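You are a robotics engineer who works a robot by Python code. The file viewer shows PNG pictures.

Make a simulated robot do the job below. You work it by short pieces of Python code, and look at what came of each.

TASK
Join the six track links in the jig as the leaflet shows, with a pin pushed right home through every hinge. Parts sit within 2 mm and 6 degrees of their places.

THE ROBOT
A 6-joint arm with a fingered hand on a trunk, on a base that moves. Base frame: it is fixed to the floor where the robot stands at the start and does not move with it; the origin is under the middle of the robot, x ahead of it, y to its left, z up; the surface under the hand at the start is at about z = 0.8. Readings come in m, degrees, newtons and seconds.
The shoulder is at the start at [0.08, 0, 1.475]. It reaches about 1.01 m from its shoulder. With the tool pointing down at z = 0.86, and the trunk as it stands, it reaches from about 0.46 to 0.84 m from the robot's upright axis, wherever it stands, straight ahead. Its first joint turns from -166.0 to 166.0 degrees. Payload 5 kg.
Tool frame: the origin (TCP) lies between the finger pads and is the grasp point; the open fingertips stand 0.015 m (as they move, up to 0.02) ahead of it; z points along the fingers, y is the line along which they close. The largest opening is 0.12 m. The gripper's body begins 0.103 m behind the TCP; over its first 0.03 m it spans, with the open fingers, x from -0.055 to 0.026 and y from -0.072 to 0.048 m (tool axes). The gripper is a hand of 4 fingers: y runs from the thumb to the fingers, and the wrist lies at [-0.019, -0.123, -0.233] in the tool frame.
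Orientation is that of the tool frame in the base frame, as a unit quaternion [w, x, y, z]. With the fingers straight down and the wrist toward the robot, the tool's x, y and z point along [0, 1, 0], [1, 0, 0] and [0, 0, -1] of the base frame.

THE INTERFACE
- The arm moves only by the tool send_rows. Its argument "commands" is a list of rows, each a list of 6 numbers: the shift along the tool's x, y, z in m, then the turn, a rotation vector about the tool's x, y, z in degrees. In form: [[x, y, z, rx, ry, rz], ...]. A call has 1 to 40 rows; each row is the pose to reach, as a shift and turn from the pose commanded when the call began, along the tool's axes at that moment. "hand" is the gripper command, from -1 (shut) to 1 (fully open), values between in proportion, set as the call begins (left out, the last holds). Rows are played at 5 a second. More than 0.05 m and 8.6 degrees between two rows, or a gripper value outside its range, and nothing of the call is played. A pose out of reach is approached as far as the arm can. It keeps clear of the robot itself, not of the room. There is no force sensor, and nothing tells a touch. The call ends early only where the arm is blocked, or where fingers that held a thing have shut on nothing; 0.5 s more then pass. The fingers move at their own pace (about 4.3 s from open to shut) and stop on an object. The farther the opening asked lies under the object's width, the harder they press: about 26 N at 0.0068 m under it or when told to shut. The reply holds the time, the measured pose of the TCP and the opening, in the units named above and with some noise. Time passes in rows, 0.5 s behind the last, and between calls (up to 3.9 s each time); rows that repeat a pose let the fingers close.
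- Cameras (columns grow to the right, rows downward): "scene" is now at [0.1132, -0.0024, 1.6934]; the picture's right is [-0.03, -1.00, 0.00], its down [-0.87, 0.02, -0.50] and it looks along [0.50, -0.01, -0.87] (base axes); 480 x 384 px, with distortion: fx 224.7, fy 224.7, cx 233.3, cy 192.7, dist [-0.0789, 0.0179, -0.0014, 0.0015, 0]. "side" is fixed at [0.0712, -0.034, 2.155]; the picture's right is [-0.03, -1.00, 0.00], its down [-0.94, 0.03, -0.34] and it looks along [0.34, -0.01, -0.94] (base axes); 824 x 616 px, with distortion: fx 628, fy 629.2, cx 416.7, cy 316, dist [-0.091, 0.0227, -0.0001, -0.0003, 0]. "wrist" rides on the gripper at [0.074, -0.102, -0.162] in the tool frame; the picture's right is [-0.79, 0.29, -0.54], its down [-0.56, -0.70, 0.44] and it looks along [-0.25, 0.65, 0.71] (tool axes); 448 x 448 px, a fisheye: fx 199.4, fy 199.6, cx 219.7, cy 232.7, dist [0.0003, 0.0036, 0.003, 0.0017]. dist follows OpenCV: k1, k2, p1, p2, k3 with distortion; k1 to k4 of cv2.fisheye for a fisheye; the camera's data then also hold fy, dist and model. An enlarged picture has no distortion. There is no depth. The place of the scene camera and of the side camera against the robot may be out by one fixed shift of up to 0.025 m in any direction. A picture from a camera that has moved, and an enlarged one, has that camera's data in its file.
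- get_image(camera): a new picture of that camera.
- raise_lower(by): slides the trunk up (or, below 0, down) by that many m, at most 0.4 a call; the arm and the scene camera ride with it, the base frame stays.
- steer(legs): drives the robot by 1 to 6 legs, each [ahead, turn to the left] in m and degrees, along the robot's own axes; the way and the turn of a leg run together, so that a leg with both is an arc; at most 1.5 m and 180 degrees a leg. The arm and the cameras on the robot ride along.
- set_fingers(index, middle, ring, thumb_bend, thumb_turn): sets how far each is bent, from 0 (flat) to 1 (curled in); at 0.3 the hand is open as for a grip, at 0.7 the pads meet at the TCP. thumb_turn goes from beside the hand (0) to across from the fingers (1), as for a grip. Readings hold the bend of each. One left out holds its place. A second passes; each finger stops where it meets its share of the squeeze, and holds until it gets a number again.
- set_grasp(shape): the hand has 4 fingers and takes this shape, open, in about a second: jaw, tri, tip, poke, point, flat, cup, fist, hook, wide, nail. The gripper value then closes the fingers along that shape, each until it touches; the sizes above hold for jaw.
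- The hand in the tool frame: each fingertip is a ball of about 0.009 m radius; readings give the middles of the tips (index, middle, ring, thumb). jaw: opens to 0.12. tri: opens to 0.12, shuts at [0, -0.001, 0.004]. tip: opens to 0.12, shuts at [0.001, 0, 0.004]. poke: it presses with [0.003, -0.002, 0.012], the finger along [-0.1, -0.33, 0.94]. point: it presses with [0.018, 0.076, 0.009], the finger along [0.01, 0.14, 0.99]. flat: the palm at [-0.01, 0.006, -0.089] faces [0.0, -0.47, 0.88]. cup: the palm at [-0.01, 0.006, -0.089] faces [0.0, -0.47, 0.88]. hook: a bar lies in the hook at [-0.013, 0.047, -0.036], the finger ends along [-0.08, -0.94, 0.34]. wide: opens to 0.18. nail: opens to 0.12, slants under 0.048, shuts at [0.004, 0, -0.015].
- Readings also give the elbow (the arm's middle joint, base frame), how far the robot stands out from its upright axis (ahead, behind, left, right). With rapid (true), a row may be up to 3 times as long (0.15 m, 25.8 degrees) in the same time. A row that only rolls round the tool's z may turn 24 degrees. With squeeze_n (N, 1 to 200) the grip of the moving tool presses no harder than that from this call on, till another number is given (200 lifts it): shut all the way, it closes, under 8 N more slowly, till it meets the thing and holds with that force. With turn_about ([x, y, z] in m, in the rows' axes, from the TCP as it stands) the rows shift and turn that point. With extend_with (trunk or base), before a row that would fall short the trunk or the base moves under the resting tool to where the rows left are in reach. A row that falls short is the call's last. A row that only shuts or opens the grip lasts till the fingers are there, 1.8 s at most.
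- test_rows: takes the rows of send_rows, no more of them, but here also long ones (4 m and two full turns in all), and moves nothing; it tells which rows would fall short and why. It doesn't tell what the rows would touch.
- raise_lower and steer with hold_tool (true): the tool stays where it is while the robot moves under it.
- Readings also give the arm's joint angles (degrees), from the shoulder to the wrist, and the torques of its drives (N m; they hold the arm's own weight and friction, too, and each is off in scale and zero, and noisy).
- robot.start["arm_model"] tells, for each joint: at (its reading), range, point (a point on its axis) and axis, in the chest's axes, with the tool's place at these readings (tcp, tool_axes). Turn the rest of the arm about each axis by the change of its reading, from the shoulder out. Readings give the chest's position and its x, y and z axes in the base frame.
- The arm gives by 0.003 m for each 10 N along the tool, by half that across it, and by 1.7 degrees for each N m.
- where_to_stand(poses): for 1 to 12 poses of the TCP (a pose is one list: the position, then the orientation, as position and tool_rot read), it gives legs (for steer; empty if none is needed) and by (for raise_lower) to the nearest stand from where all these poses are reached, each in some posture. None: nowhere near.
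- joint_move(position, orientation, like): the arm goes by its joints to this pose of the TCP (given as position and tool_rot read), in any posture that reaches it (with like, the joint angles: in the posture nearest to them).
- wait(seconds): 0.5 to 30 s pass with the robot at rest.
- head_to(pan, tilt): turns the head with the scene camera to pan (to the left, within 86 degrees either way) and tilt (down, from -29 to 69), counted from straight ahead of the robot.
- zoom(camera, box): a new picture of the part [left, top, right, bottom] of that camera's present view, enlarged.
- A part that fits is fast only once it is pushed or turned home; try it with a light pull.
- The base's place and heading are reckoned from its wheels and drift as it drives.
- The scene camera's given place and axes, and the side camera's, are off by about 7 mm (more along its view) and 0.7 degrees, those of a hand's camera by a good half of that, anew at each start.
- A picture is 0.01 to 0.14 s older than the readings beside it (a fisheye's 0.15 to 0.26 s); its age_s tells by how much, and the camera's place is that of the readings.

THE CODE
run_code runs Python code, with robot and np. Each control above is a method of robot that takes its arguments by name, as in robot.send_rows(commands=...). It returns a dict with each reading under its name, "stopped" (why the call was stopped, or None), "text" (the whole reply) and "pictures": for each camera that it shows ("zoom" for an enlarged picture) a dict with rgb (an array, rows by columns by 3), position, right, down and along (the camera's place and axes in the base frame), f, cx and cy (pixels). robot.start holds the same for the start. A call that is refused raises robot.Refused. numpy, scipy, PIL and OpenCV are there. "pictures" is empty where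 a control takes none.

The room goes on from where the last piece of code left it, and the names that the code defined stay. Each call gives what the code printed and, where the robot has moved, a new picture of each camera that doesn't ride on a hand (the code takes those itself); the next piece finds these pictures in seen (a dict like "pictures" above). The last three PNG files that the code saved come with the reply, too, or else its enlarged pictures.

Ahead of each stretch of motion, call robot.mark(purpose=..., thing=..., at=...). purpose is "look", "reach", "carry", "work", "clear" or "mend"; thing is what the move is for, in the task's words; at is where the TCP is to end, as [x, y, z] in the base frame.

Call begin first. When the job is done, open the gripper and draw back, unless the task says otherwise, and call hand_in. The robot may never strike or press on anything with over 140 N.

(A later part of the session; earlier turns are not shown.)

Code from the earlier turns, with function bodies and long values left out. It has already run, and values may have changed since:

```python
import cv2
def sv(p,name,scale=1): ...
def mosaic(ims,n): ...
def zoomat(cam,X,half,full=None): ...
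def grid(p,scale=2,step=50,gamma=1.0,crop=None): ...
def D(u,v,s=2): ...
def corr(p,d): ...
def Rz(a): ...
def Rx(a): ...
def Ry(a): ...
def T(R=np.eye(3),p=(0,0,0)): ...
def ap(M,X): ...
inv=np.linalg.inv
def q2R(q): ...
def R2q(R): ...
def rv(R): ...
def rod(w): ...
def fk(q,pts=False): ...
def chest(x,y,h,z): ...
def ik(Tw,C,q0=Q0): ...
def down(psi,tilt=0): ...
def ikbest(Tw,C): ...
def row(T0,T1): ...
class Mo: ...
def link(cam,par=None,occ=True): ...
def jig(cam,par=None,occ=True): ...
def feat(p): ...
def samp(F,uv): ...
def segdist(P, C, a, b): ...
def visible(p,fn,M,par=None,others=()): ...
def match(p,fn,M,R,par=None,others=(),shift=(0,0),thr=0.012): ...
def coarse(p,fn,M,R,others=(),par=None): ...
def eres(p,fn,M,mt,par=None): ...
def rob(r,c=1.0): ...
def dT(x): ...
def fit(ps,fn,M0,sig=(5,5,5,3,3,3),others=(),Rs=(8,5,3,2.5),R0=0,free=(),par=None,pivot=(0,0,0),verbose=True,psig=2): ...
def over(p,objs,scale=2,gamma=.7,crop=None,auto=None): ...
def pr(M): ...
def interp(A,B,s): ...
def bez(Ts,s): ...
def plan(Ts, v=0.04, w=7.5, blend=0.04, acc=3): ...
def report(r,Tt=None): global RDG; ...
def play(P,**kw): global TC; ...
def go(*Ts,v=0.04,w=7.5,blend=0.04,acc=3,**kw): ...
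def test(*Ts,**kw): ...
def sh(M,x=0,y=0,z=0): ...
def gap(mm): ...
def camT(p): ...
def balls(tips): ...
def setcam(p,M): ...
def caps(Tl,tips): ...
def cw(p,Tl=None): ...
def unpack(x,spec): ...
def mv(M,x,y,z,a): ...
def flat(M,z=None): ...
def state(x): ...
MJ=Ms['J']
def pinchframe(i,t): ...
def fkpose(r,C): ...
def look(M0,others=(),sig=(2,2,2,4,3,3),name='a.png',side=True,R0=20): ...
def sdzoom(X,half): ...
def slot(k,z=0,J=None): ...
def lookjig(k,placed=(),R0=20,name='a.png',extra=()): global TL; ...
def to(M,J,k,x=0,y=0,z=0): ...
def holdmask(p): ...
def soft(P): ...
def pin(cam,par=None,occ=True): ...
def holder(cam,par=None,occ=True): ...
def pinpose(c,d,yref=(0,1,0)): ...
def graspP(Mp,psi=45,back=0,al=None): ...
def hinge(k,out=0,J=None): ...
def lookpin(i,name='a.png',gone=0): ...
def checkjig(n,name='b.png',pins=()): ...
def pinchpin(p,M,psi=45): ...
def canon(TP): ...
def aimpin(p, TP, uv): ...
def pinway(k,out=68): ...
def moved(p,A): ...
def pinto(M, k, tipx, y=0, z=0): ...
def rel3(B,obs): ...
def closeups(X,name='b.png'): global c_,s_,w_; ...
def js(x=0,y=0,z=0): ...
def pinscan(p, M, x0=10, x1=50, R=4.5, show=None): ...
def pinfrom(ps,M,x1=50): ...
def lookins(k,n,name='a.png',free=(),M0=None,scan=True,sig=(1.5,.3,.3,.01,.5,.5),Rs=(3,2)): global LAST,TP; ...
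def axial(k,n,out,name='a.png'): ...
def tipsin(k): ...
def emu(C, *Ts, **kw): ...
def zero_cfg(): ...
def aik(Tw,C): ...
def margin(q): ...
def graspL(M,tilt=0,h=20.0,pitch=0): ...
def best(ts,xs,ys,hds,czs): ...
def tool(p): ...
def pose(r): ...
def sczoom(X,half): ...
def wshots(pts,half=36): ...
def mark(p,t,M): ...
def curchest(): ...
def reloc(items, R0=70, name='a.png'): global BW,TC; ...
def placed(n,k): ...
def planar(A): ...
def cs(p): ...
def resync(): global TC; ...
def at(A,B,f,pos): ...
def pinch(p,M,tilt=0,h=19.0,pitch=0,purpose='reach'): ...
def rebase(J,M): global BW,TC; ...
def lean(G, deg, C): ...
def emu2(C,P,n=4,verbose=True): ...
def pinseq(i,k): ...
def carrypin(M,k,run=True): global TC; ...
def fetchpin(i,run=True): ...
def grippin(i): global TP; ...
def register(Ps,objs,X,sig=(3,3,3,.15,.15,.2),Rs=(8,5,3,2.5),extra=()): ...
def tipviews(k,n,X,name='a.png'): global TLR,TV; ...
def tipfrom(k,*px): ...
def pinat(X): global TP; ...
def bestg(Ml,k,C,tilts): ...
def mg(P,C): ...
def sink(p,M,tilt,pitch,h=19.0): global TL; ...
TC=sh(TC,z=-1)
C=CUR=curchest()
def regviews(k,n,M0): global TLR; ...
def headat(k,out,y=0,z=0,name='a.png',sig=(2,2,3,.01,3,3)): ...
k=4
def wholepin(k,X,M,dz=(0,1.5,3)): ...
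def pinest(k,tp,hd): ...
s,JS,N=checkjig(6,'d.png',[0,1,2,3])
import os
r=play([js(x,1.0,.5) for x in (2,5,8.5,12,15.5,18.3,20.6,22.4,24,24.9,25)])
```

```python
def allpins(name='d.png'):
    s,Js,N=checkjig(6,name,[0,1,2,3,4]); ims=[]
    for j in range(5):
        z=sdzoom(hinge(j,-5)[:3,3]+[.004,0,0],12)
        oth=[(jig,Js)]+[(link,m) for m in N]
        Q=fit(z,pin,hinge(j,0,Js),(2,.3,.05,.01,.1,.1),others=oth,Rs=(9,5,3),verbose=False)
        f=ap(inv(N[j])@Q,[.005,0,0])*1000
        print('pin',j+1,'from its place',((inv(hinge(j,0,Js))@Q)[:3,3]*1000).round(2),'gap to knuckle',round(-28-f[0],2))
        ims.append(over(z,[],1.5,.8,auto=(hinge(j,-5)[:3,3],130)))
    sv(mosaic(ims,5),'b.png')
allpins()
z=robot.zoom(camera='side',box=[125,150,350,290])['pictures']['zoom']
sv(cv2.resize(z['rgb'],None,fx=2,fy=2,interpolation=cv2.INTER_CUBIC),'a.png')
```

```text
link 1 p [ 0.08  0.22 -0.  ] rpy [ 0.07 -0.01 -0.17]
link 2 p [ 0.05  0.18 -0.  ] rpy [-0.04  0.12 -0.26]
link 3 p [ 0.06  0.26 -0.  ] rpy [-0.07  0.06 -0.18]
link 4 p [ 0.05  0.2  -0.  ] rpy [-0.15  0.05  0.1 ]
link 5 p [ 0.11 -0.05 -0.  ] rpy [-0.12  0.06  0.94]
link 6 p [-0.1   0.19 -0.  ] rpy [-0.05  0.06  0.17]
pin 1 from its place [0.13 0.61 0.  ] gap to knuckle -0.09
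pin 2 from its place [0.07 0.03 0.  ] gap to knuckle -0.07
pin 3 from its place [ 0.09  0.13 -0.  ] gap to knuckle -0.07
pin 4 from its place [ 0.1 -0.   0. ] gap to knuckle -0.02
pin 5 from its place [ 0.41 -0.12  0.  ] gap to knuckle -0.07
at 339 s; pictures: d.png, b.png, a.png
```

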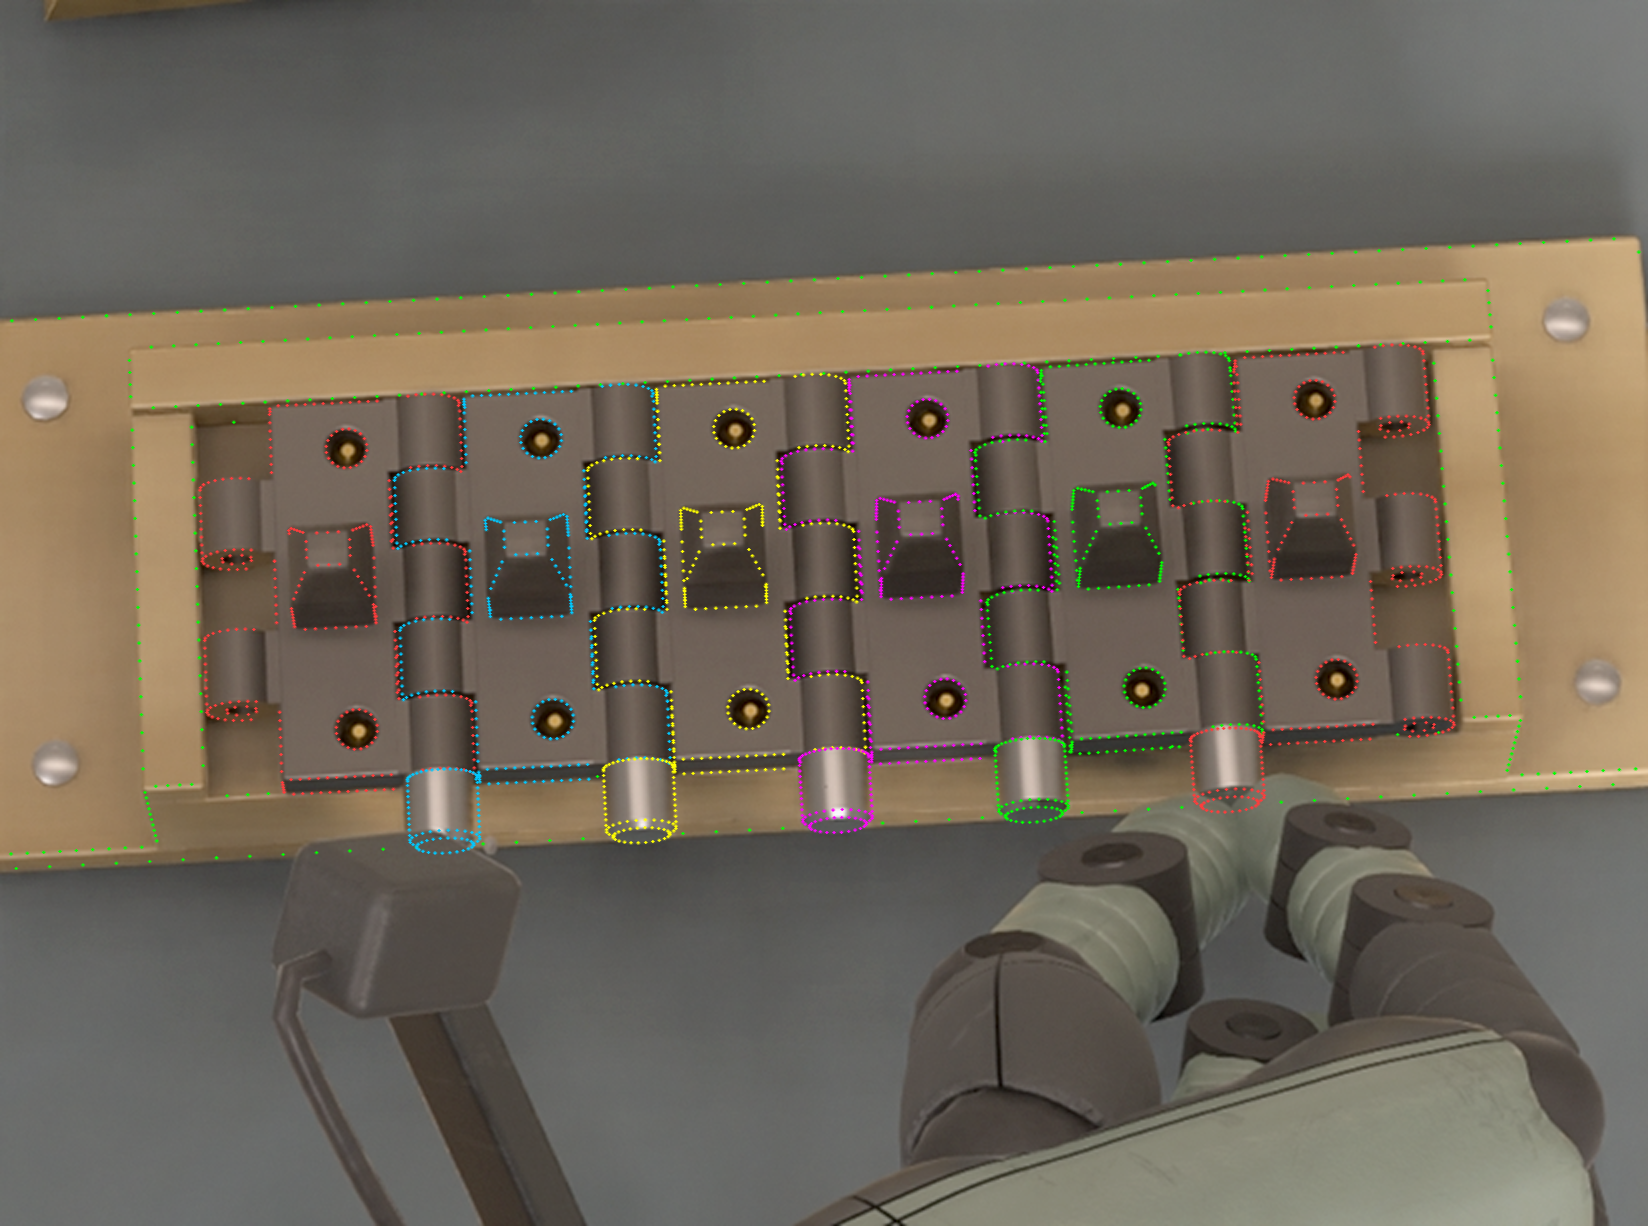

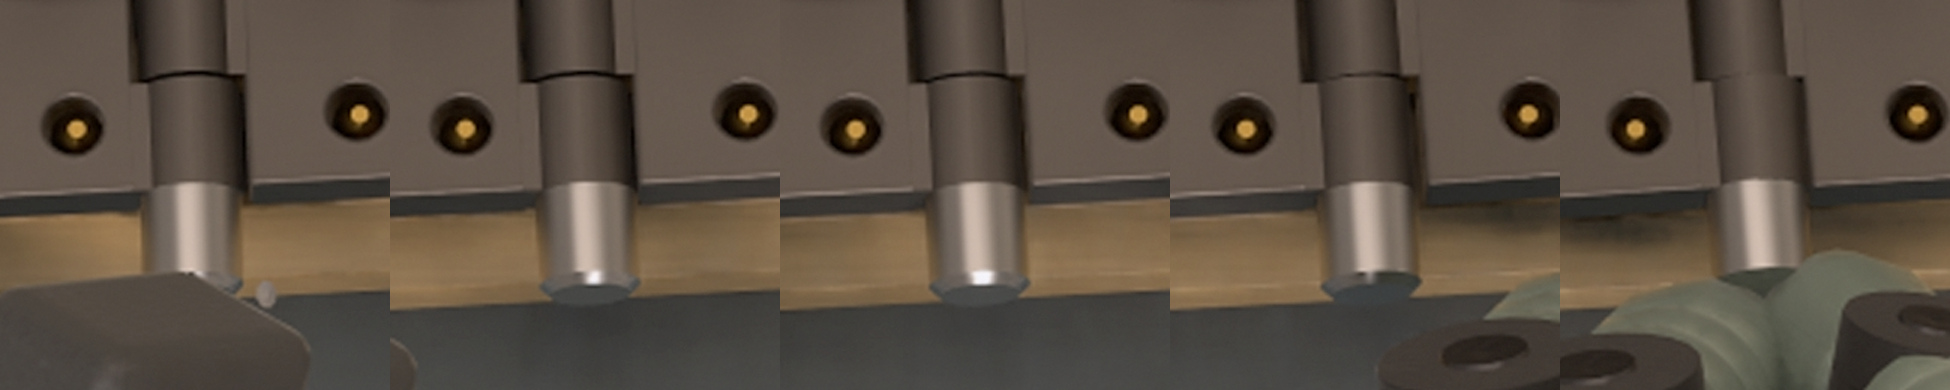

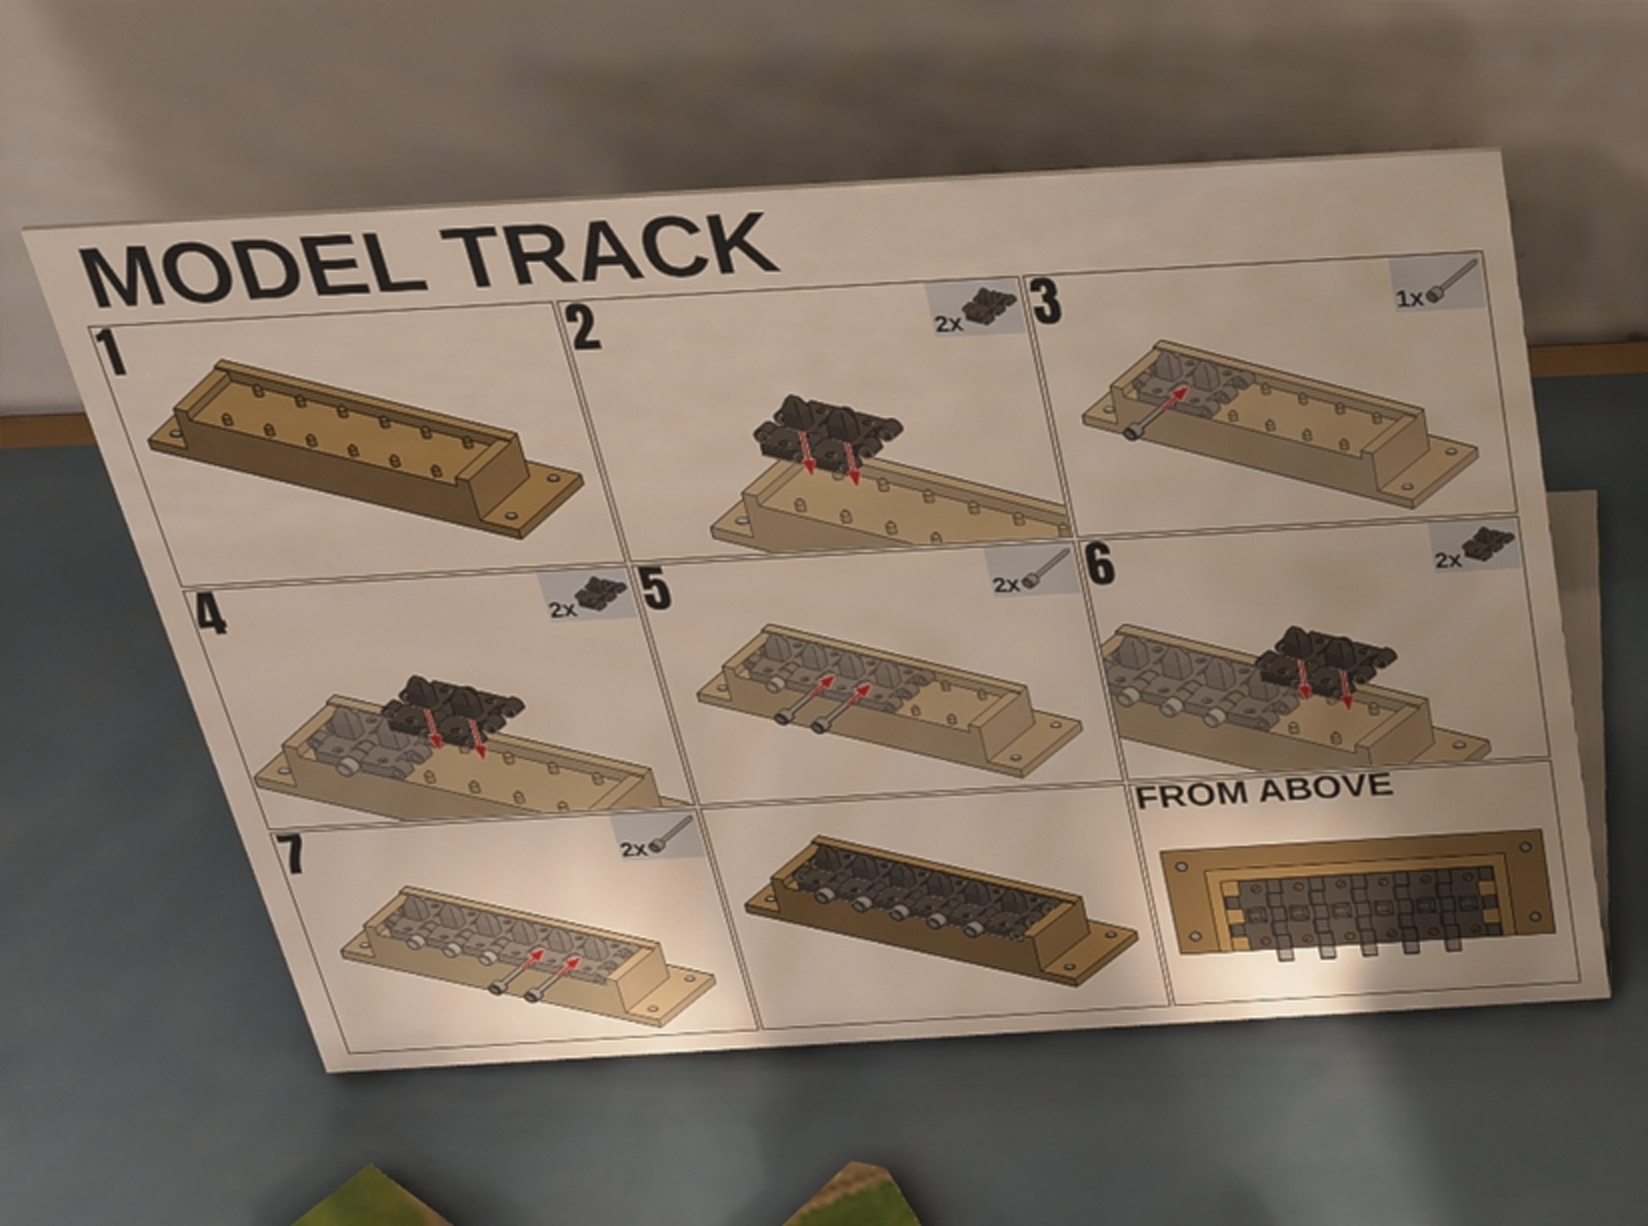

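```python
P0=[js(-5),js(-13,0,1),js(-25,0,6)]
E=js(-75,0,130)
P1=soft(plan([P0[-1],js(-48,0,30),E],v=.02,blend=.04,acc=2))
print(len(P1),[np.round(aik(p,C),0).tolist() for p in P1[::3]])
t=robot.test_rows(commands=[row(TC,p) for p in P0+P1])['text'].split('\n')[0]; print(t); assert t.startswith('every')
mark('clear','pin',E)
play(P0); r=play(P1,hand=1); print(r['fingertips'])
allpins()
```

```text
9 [[-76.0, 3.0, 0.0, 102.0, -50.0, -86.0, 126.0], [-77.0, 1.0, 0.0, 113.0, -51.0, -93.0, 120.0], [-78.0, 2.0, 0.0, 122.0, -52.0, -99.0, 112.0]]
every row is in reach
t 340.5 pos [ 0.4102 -0.1173  0.8463] gap 0.0000 q [-75.6, 3.4, 0.0, 100.0, -50.5, -85.1, 126.4]
  err mm [-0.4 -0.3  0.9] deg [-0.04  0.01 -0.06] chest z 1.3698
t 342.9 pos [ 0.3602 -0.1188  0.9707] gap 0.1105 q [-78.3, 2.5, 0.0, 123.1, -52.4, -101.0, 110.6]
  err mm [-0.4 -1.1  1.3] deg [ 0.07  0.26 -0.02] chest z 1.3698
[[0.0004, 0.0678, 0.0028], [-0.0113, -0.0036, -0.0562], [-0.0329, -0.0088, -0.0651], [-0.0005, -0.0701, 0.0023]]
link 1 p [ 0.1   0.18 -0.  ] rpy [ 0.02 -0.01 -0.19]
link 2 p [ 0.08  0.16 -0.  ] rpy [-0.08  0.05 -0.25]
link 3 p [ 0.08  0.25 -0.  ] rpy [-0.07  0.03 -0.18]
link 4 p [ 0.08  0.2  -0.  ] rpy [-0.15  0.01  0.09]
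link 5 p [ 0.06  0.21 -0.  ] rpy [-0.12  0.05  0.13]
link 6 p [-0.1   0.14 -0.  ] rpy [-0.11  0.02  0.23]
pin 1 from its place [0.12 0.62 0.  ] gap to knuckle -0.07
pin 2 from its place [0.09 0.01 0.  ] gap to knuckle -0.07
pin 3 from its place [0.11 0.12 0.  ] gap to knuckle -0.07
pin 4 from its place [ 0.13  0.09 -0.  ] gap to knuckle -0.02
pin 5 from its place [ 0.18  0.49 -0.  ] gap to knuckle -0.08
at 347 s; pictures: scene, side, d.png, b.png
```

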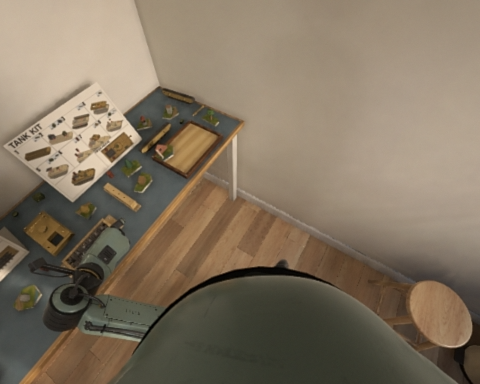

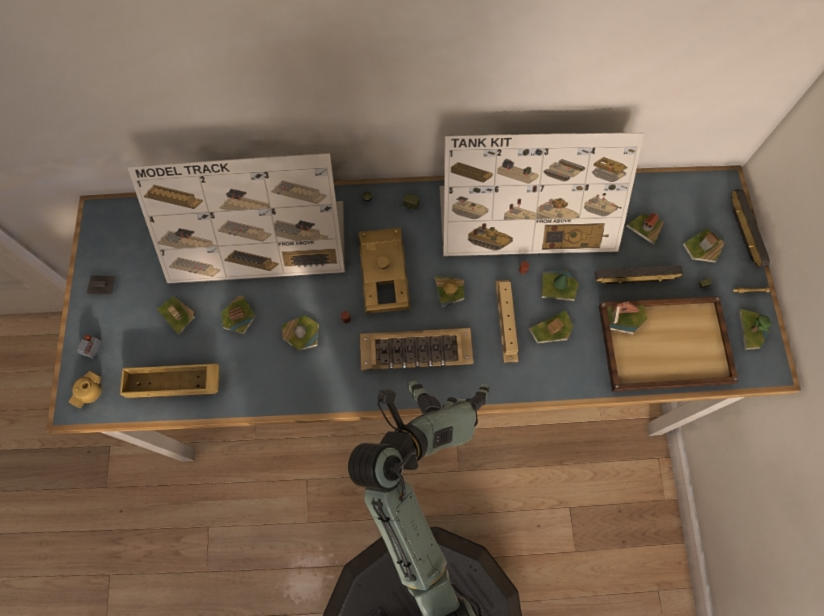

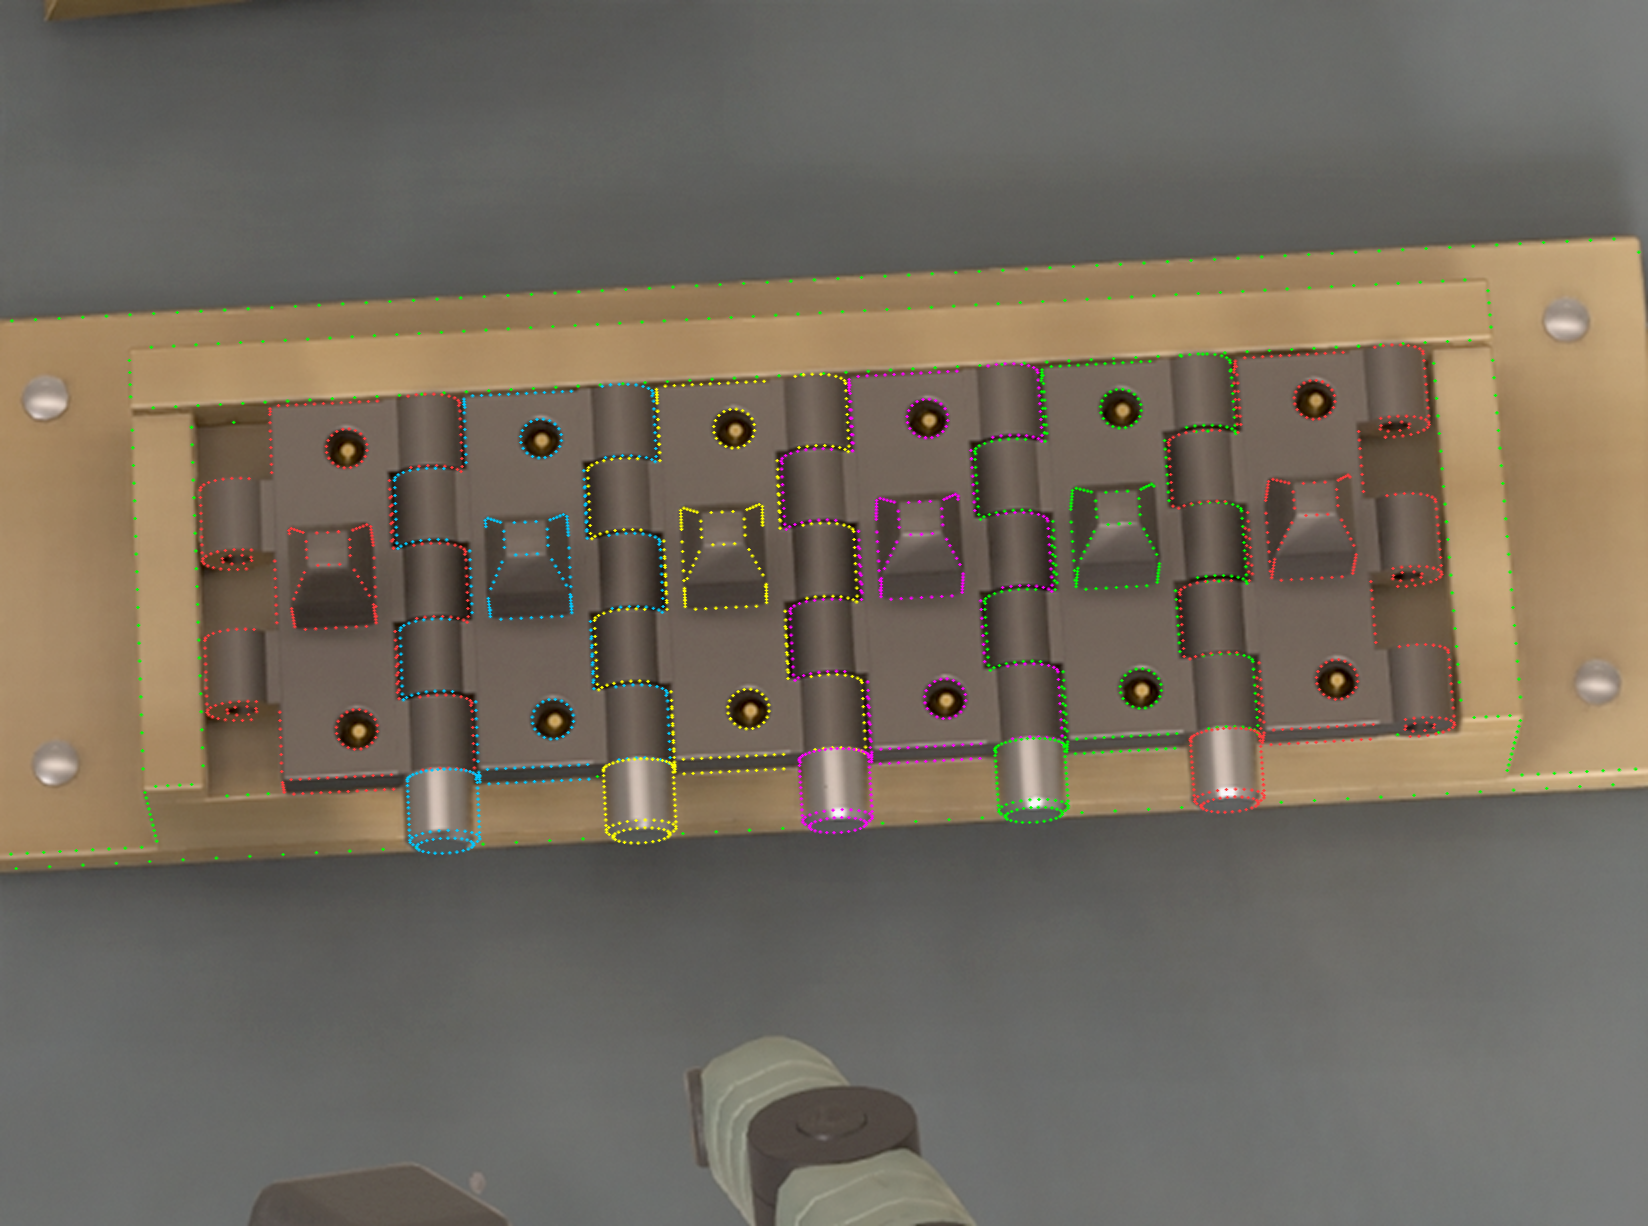

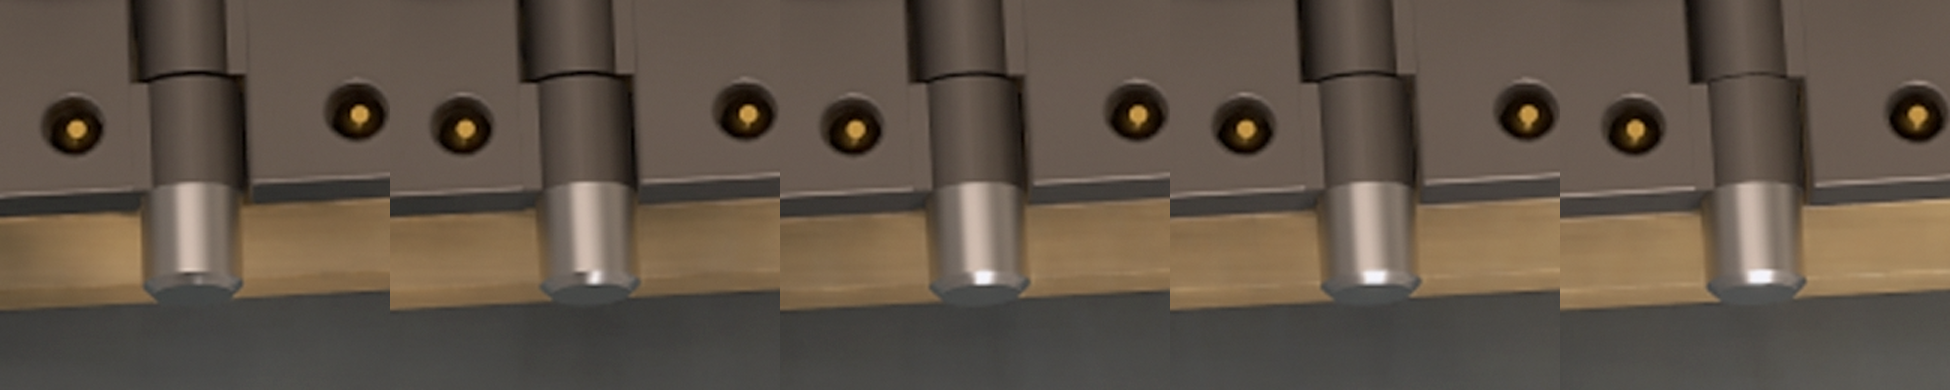

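```python
a=robot.start['pictures']['side']['rgb']; b=robot.get_image(camera='side')['pictures']['side']['rgb']
im=np.vstack([a[120:450,30:820],b[120:450,30:820]])
sv(cv2.resize(im,None,fx=2.2,fy=2.2,interpolation=cv2.INTER_CUBIC),'a.png')
w=cw(wshots([ap(MJ,[-.01,0,.005])],75)[0][0]); sv(over(w,[],3),'b.png')
```

```text
at 351 s; pictures: a.png, b.png
```

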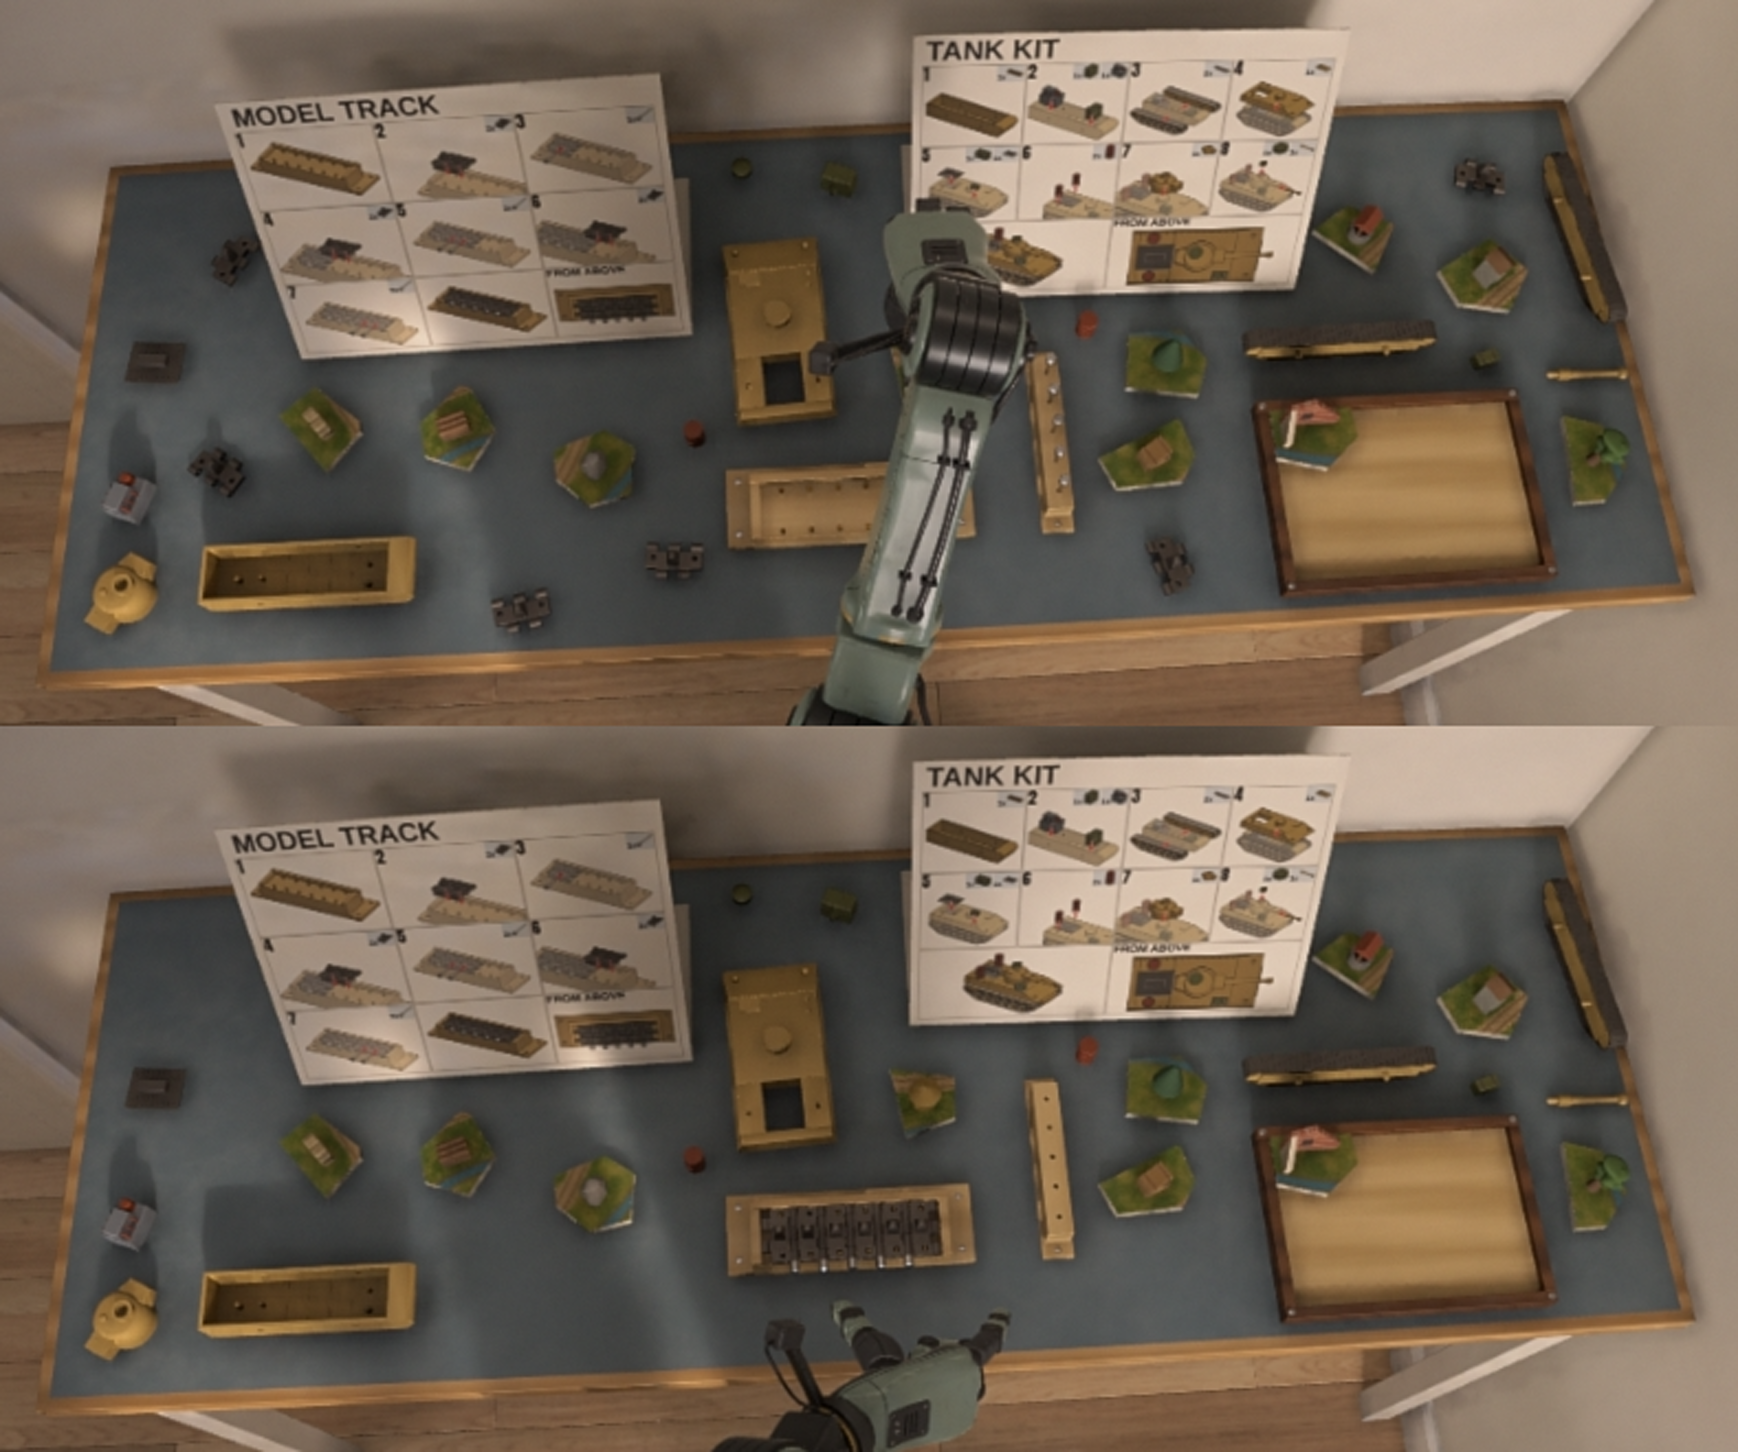

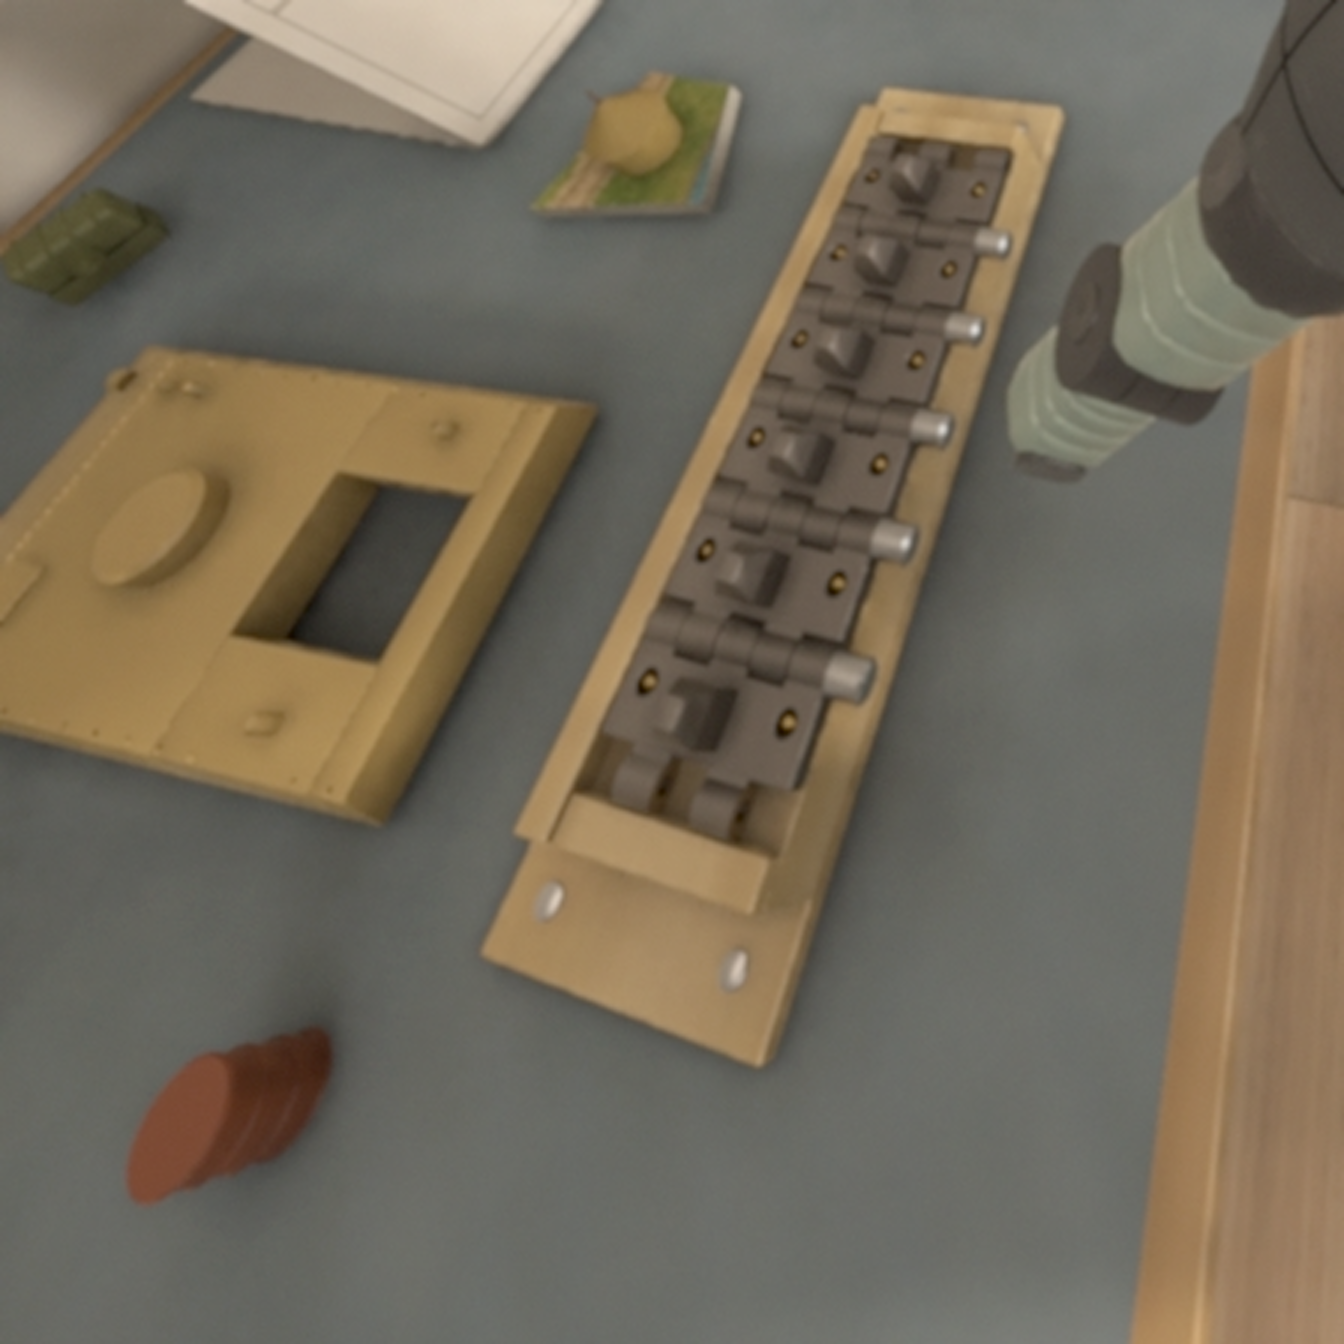

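Request:
hand_in()

```text
Handed in.
```

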